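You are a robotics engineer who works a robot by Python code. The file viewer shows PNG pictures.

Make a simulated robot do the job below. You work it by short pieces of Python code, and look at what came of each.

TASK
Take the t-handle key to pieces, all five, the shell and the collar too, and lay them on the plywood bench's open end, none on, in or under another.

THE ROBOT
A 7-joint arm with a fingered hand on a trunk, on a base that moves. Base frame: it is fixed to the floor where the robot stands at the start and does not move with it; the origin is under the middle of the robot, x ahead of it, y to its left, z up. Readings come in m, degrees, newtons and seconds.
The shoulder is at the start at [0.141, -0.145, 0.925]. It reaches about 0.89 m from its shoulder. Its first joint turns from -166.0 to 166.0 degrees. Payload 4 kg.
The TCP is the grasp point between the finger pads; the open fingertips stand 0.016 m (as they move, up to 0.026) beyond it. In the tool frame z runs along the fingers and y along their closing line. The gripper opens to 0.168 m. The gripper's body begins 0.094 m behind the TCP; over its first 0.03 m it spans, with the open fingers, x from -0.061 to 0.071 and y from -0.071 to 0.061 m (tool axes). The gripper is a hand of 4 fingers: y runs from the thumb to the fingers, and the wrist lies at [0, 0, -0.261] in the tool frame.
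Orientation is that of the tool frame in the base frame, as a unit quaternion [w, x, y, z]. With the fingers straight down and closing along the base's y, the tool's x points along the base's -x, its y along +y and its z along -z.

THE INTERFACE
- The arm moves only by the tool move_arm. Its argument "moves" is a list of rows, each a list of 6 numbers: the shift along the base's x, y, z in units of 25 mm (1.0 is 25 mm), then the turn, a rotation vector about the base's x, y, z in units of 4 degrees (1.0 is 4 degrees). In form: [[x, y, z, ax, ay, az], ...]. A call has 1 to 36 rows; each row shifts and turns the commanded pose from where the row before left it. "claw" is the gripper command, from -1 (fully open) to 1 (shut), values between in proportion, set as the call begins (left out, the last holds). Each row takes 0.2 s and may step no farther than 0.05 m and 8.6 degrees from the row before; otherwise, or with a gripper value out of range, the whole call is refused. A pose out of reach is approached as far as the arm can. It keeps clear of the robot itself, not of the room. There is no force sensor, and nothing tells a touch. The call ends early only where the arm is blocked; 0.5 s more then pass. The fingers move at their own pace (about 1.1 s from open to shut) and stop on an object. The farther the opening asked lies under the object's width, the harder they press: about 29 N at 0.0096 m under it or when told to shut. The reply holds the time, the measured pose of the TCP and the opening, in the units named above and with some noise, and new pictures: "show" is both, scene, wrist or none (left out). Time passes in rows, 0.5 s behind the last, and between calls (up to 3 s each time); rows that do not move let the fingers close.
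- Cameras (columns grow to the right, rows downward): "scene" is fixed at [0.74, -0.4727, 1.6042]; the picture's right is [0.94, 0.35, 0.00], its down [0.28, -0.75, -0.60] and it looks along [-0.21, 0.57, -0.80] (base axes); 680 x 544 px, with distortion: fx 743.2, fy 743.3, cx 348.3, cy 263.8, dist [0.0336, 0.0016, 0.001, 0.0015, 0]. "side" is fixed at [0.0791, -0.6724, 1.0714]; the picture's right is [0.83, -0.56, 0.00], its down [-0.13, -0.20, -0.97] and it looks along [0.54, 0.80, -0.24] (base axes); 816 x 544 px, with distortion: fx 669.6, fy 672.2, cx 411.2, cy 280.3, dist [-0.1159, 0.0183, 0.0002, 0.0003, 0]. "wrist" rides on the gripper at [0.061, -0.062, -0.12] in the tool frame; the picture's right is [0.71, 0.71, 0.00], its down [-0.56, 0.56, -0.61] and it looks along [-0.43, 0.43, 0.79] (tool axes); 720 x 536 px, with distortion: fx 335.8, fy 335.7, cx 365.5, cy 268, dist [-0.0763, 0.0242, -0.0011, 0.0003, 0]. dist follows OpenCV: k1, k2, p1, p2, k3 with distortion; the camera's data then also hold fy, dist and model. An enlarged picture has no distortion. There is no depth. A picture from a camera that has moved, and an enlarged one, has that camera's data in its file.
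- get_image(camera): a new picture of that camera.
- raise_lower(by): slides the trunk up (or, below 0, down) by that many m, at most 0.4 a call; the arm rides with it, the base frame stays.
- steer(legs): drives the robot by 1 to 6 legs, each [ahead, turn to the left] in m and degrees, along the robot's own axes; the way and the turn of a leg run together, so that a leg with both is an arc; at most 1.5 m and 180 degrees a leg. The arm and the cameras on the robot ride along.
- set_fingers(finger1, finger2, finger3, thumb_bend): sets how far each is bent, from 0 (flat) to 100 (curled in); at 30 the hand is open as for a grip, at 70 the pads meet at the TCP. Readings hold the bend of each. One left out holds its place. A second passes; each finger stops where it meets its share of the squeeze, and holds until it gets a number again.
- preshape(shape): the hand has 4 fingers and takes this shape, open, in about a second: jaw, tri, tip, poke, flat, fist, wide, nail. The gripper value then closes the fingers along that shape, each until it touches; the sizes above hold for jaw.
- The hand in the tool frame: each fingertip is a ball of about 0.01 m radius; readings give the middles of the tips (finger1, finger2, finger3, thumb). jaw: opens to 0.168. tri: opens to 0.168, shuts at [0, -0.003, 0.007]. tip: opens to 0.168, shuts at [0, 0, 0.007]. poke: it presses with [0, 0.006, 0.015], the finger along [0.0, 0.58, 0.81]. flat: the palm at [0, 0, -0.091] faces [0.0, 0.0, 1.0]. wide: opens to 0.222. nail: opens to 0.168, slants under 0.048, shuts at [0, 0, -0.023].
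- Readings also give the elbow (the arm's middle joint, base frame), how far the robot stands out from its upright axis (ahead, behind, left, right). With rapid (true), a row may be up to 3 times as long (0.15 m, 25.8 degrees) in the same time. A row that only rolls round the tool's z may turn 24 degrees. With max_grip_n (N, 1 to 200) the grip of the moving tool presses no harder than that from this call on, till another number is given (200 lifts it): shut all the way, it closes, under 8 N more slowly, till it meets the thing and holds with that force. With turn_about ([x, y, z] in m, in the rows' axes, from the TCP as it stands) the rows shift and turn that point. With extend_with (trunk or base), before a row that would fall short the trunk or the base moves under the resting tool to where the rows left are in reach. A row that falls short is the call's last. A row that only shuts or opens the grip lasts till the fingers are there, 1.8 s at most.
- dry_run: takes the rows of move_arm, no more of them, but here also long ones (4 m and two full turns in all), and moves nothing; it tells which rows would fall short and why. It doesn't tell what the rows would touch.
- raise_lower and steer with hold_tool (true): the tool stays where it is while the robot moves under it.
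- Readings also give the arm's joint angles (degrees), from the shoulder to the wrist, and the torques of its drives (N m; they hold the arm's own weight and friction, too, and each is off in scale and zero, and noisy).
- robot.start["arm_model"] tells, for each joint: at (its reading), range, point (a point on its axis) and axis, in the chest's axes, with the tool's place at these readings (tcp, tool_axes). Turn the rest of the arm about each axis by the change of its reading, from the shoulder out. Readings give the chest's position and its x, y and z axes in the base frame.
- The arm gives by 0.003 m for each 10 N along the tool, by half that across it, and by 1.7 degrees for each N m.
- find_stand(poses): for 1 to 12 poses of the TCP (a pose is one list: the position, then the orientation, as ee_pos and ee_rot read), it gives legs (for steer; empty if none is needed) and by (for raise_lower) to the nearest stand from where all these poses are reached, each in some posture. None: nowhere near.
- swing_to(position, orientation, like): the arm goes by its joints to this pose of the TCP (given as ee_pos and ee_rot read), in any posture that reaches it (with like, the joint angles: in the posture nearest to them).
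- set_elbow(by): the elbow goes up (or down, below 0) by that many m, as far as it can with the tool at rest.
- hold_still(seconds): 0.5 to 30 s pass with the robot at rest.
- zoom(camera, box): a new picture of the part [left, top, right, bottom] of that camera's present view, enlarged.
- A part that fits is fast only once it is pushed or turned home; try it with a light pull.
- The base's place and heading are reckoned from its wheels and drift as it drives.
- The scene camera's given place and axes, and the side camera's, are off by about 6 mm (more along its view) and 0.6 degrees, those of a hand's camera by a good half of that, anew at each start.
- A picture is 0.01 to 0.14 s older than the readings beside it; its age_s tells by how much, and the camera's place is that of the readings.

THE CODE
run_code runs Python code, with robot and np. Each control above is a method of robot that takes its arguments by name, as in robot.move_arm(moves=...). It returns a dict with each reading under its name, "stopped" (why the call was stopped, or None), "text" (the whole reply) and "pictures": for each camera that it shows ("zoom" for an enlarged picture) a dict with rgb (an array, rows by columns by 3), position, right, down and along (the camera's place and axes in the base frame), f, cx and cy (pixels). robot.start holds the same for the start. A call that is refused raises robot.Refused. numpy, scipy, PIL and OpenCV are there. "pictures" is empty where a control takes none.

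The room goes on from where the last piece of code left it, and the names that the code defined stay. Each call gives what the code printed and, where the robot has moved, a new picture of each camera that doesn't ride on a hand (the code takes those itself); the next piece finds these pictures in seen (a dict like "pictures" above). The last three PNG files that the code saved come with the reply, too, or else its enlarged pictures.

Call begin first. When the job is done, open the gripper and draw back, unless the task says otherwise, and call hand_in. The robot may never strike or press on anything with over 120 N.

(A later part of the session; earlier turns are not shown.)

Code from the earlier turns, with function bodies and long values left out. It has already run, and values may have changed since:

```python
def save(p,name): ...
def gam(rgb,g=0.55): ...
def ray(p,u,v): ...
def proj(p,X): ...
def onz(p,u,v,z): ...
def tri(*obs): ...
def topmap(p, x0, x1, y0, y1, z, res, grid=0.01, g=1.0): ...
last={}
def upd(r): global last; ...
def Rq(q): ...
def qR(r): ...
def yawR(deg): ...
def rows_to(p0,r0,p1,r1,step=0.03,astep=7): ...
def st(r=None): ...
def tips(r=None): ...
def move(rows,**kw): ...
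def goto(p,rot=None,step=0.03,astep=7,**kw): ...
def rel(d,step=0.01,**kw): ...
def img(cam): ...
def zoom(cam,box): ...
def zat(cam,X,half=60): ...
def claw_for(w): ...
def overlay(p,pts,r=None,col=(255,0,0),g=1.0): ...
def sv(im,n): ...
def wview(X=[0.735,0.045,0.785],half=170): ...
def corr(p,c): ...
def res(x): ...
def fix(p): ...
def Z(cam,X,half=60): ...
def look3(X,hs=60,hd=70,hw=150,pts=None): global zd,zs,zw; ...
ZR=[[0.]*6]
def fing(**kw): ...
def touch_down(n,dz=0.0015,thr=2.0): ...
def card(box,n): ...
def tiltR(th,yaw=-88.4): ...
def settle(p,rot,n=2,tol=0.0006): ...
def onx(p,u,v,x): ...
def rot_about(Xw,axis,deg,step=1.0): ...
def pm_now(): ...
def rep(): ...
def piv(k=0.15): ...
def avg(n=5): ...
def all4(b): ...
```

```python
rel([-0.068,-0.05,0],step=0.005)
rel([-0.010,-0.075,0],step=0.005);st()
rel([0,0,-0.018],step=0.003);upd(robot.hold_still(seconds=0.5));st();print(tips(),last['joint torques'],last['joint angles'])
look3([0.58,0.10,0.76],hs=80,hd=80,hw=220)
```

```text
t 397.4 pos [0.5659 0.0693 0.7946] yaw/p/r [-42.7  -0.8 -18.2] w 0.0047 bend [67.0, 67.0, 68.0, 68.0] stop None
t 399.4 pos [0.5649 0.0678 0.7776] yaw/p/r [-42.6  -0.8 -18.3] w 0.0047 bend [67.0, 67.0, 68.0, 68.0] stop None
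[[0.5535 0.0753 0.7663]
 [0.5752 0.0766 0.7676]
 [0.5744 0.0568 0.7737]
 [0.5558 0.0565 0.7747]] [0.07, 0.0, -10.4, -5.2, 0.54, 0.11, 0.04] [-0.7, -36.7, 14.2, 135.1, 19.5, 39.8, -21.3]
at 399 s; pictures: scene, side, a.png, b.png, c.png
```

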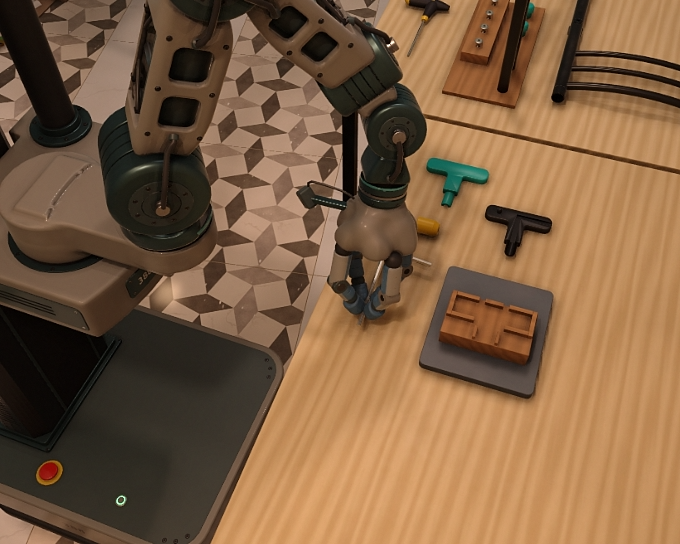

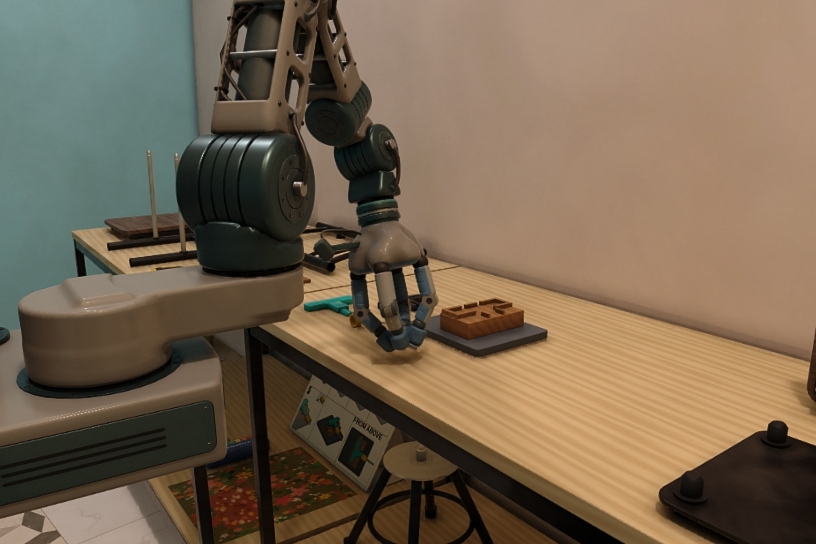

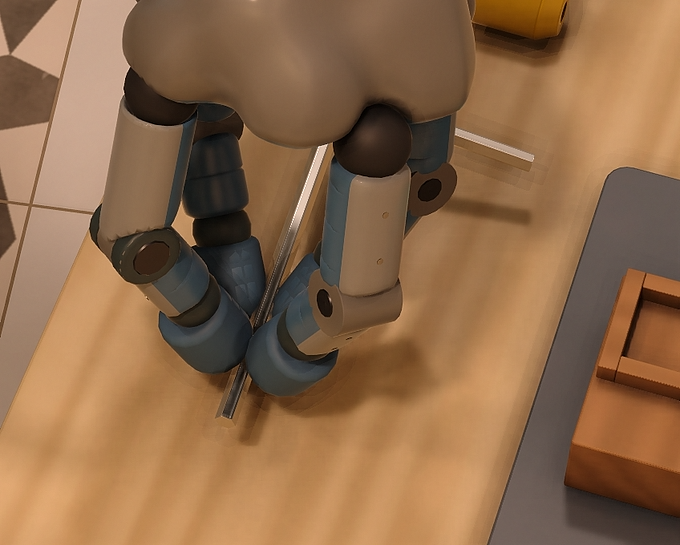

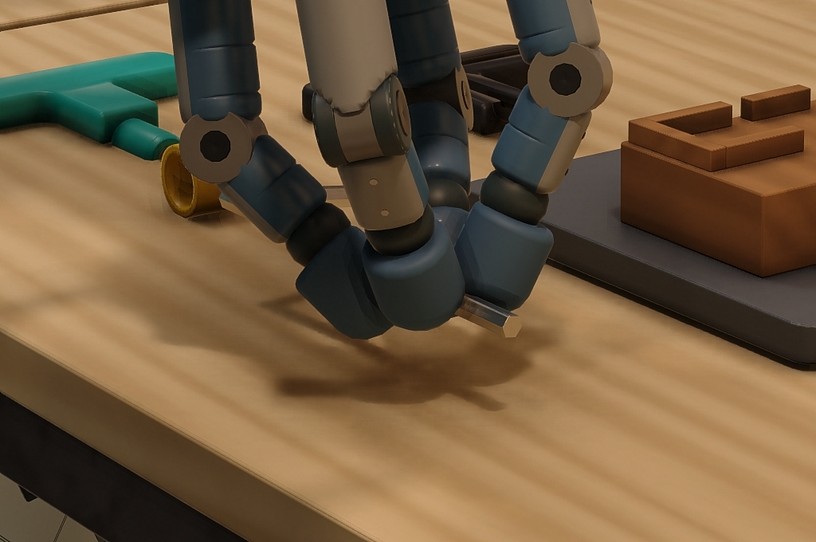

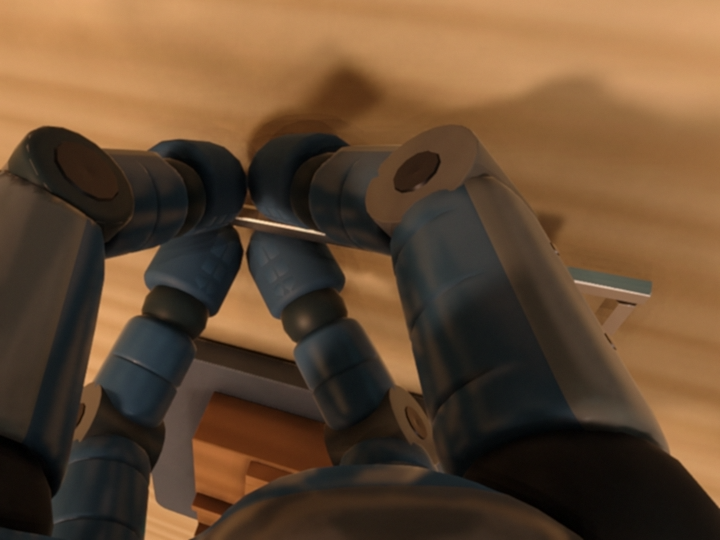

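```python
rel([0,0,-0.010],step=0.002);upd(robot.hold_still(seconds=0.5));print(tips()[:,2],last['joint torques'])
J0=last['joint torques'][2]
for i in range(5):
    rel([0,0,-0.0012],step=0.0012);upd(robot.hold_still(seconds=0.5));print(last['ee_pos'],tips()[:,2],last['joint torques'])
    if last['joint torques'][2]-J0>0.7 or tips()[:2,2].mean()<0.7528: break
save(Z('side',[0.58,0.10,0.76],80),'a.png')
for b in (66.5,65.7,65,63.5,62): all4(b)
save(Z('side',[0.58,0.10,0.76],80),'b.png')
save(Z('scene',[0.58,0.10,0.76],80),'c.png')
```

```text
[0.7548 0.7562 0.7622 0.7631] [0.26, -0.09, -11.18, -4.69, 0.63, 0.17, -0.02]
[0.5676, 0.0687, 0.7651] [0.7538 0.7552 0.7612 0.7622] [0.25, -0.08, -11.11, -4.75, 0.61, 0.17, -0.01]
[0.5663, 0.0679, 0.7645] [0.7532 0.7546 0.7606 0.7616] [0.14, -0.08, -10.76, -4.82, 0.6, 0.18, -0.01]
[0.5659, 0.0677, 0.7629] [0.7516 0.7529 0.759  0.76  ] [0.24, -0.1, -11.37, -4.54, 0.61, 0.17, -0.01]
[66.0, 66.0, 67.0, 65.0] [0.5659 0.0677 0.763 ] rear gap 0.0247 front gap 0.0243 z [0.7523 0.7523 0.7599 0.761 ] J3 -10.66
[65.0, 65.0, 65.0, 65.0] [0.5659 0.0677 0.763 ] rear gap 0.0287 front gap 0.0272 z [0.7518 0.7518 0.7612 0.7605] J3 -10.65
[65.0, 65.0, 65.0, 65.0] [0.5659 0.0677 0.763 ] rear gap 0.0289 front gap 0.0272 z [0.7518 0.7528 0.7612 0.7605] J3 -10.91
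[63.0, 63.0, 63.0, 63.0] [0.5672 0.0685 0.7634] rear gap 0.0337 front gap 0.0342 z [0.751  0.7523 0.7624 0.7622] J3 -10.49
[62.0, 62.0, 62.0, 62.0] [0.5673 0.0681 0.7639] rear gap 0.0386 front gap 0.0374 z [0.7517 0.7519 0.765  0.7628] J3 -10.11
at 410 s; pictures: scene, side, a.png, b.png, c.png
```

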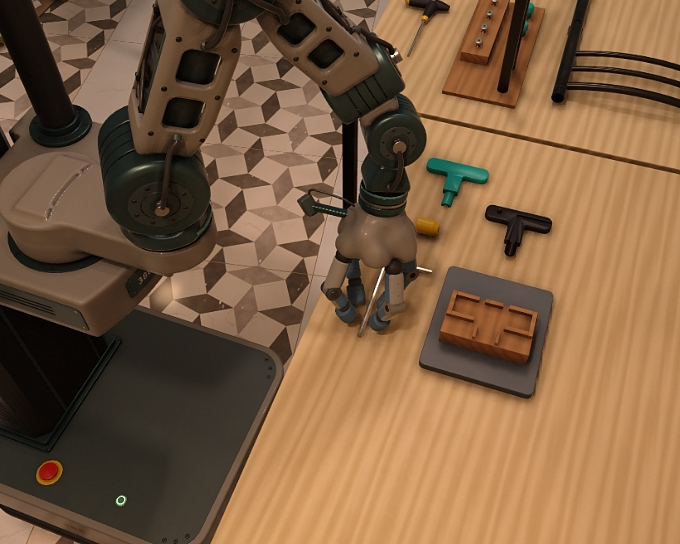

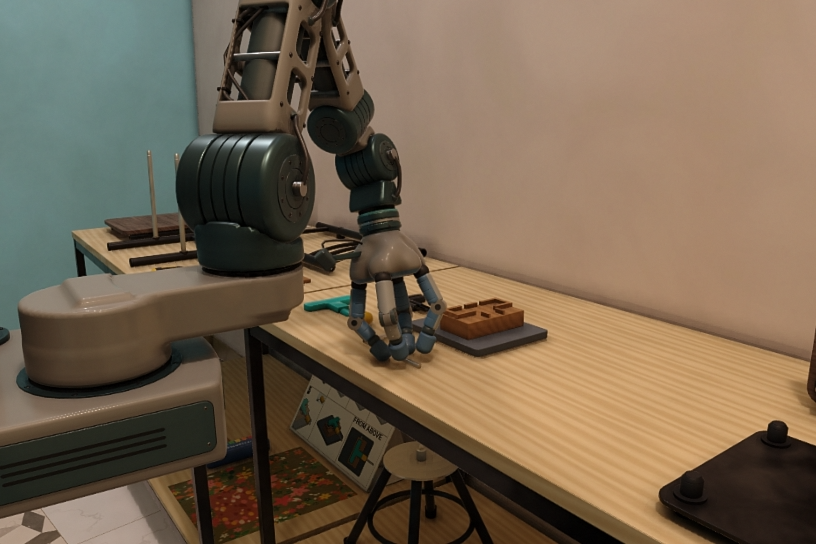

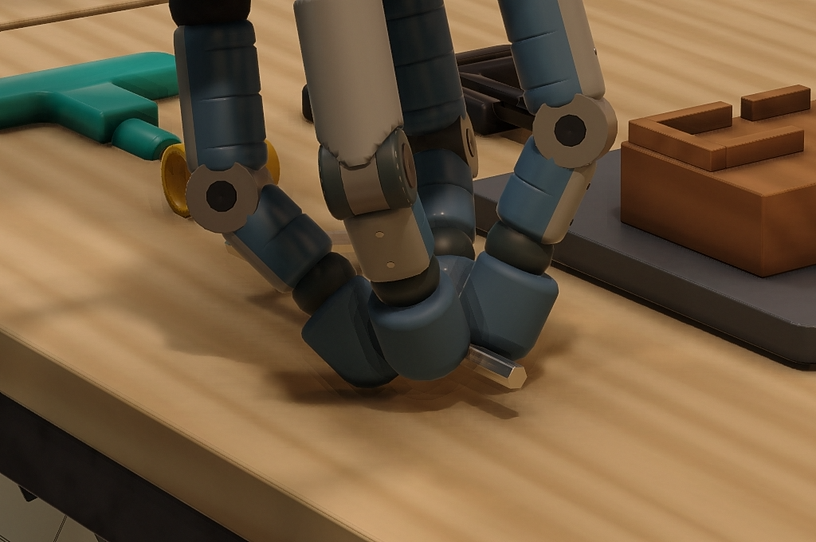

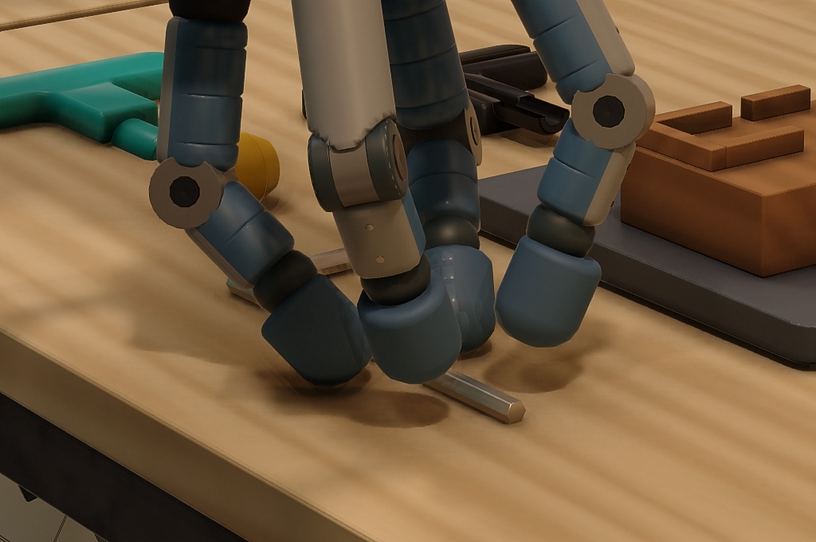

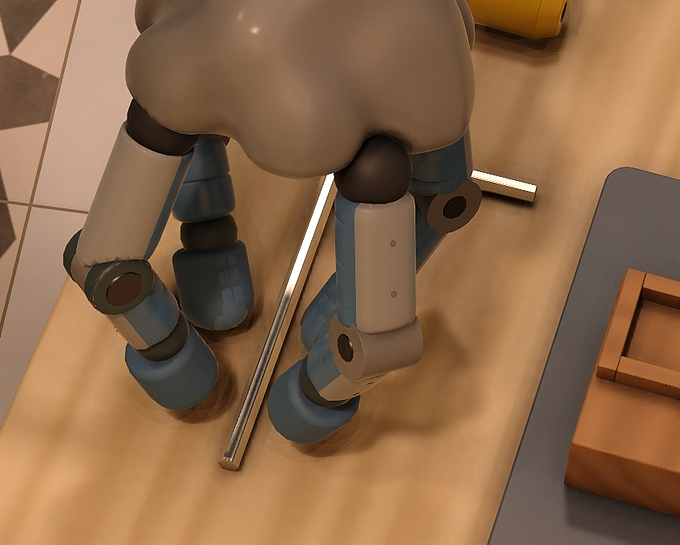

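```python
rel([0,0,0.03],step=0.005);rel([0,0,0.09],step=0.02)
goto([0.55,-0.12,1.02],yawR(-20),step=0.025,astep=5,max_grip_n=200)
upd(robot.preshape(shape='jaw'));move(ZR*2,claw=-1)
upd(robot.hold_still(seconds=3));st()
zs=Z('scene',[0.67,0.19,0.75],160);save(zs,'a.png')
sv(topmap(zs,0.46,0.88,-0.04,0.52,0.745,0.0007,0.05),'b.png')
save(Z('side',[0.66,0.18,0.75],150),'c.png')
```

```text
t 420.1 pos [ 0.5521 -0.1206  1.0213] yaw/p/r [-19.9   0.1  -0.3] w 0.1679 bend [30.0, 30.0, 30.0, 30.0] stop None
at 420 s; pictures: scene, side, a.png, b.png, c.png
```

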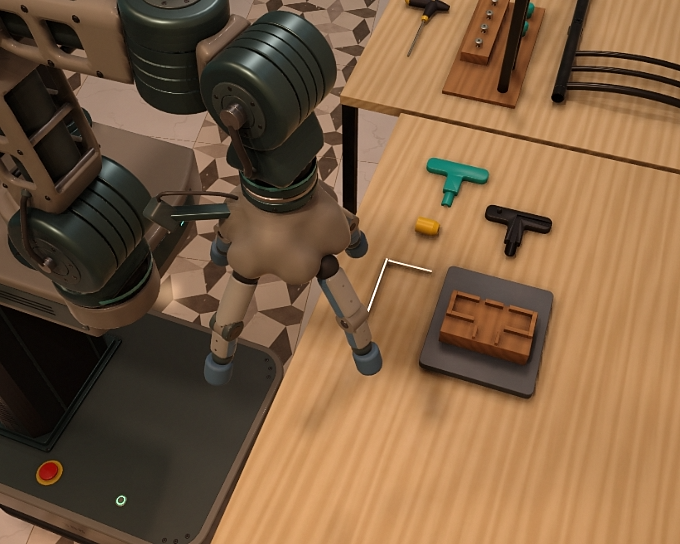

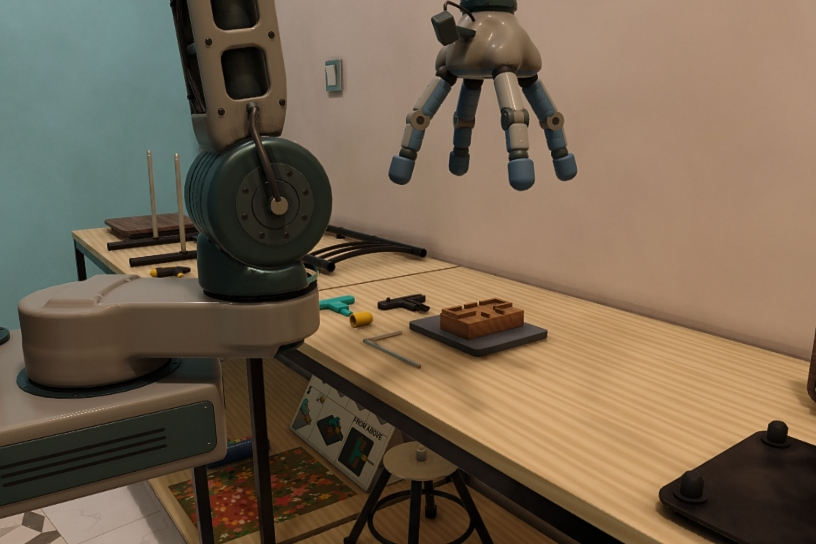

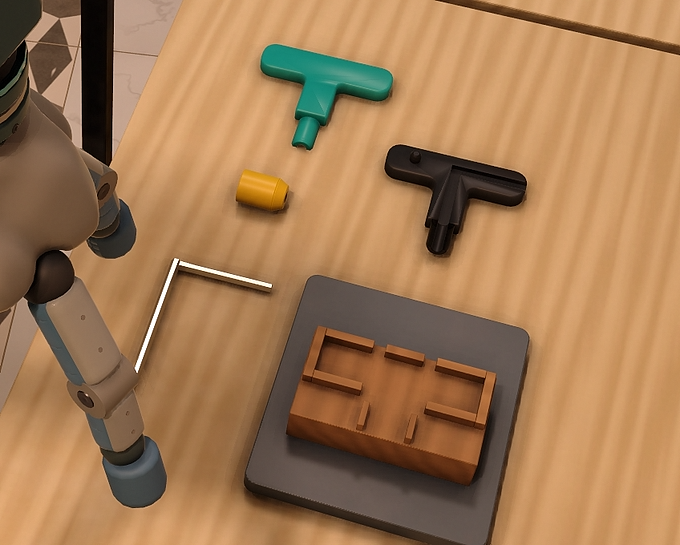

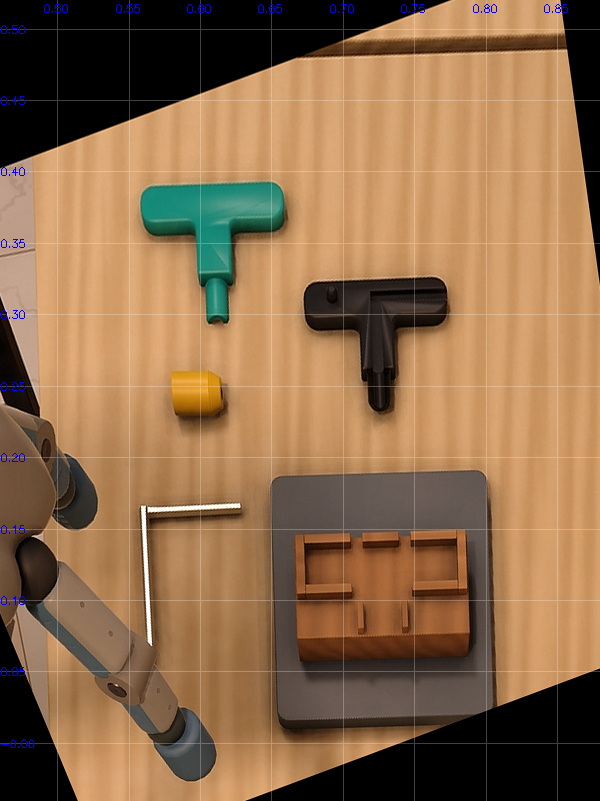

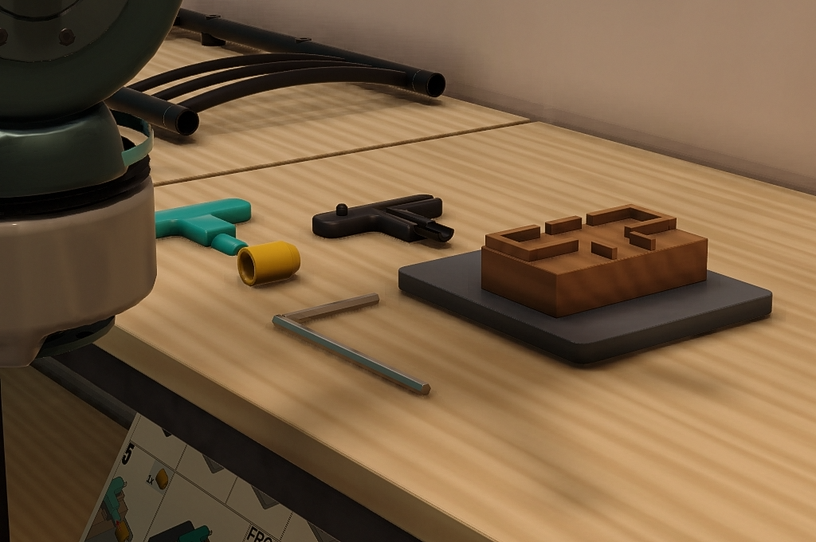

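Request:
hand_in()

```text
Handed in.
```

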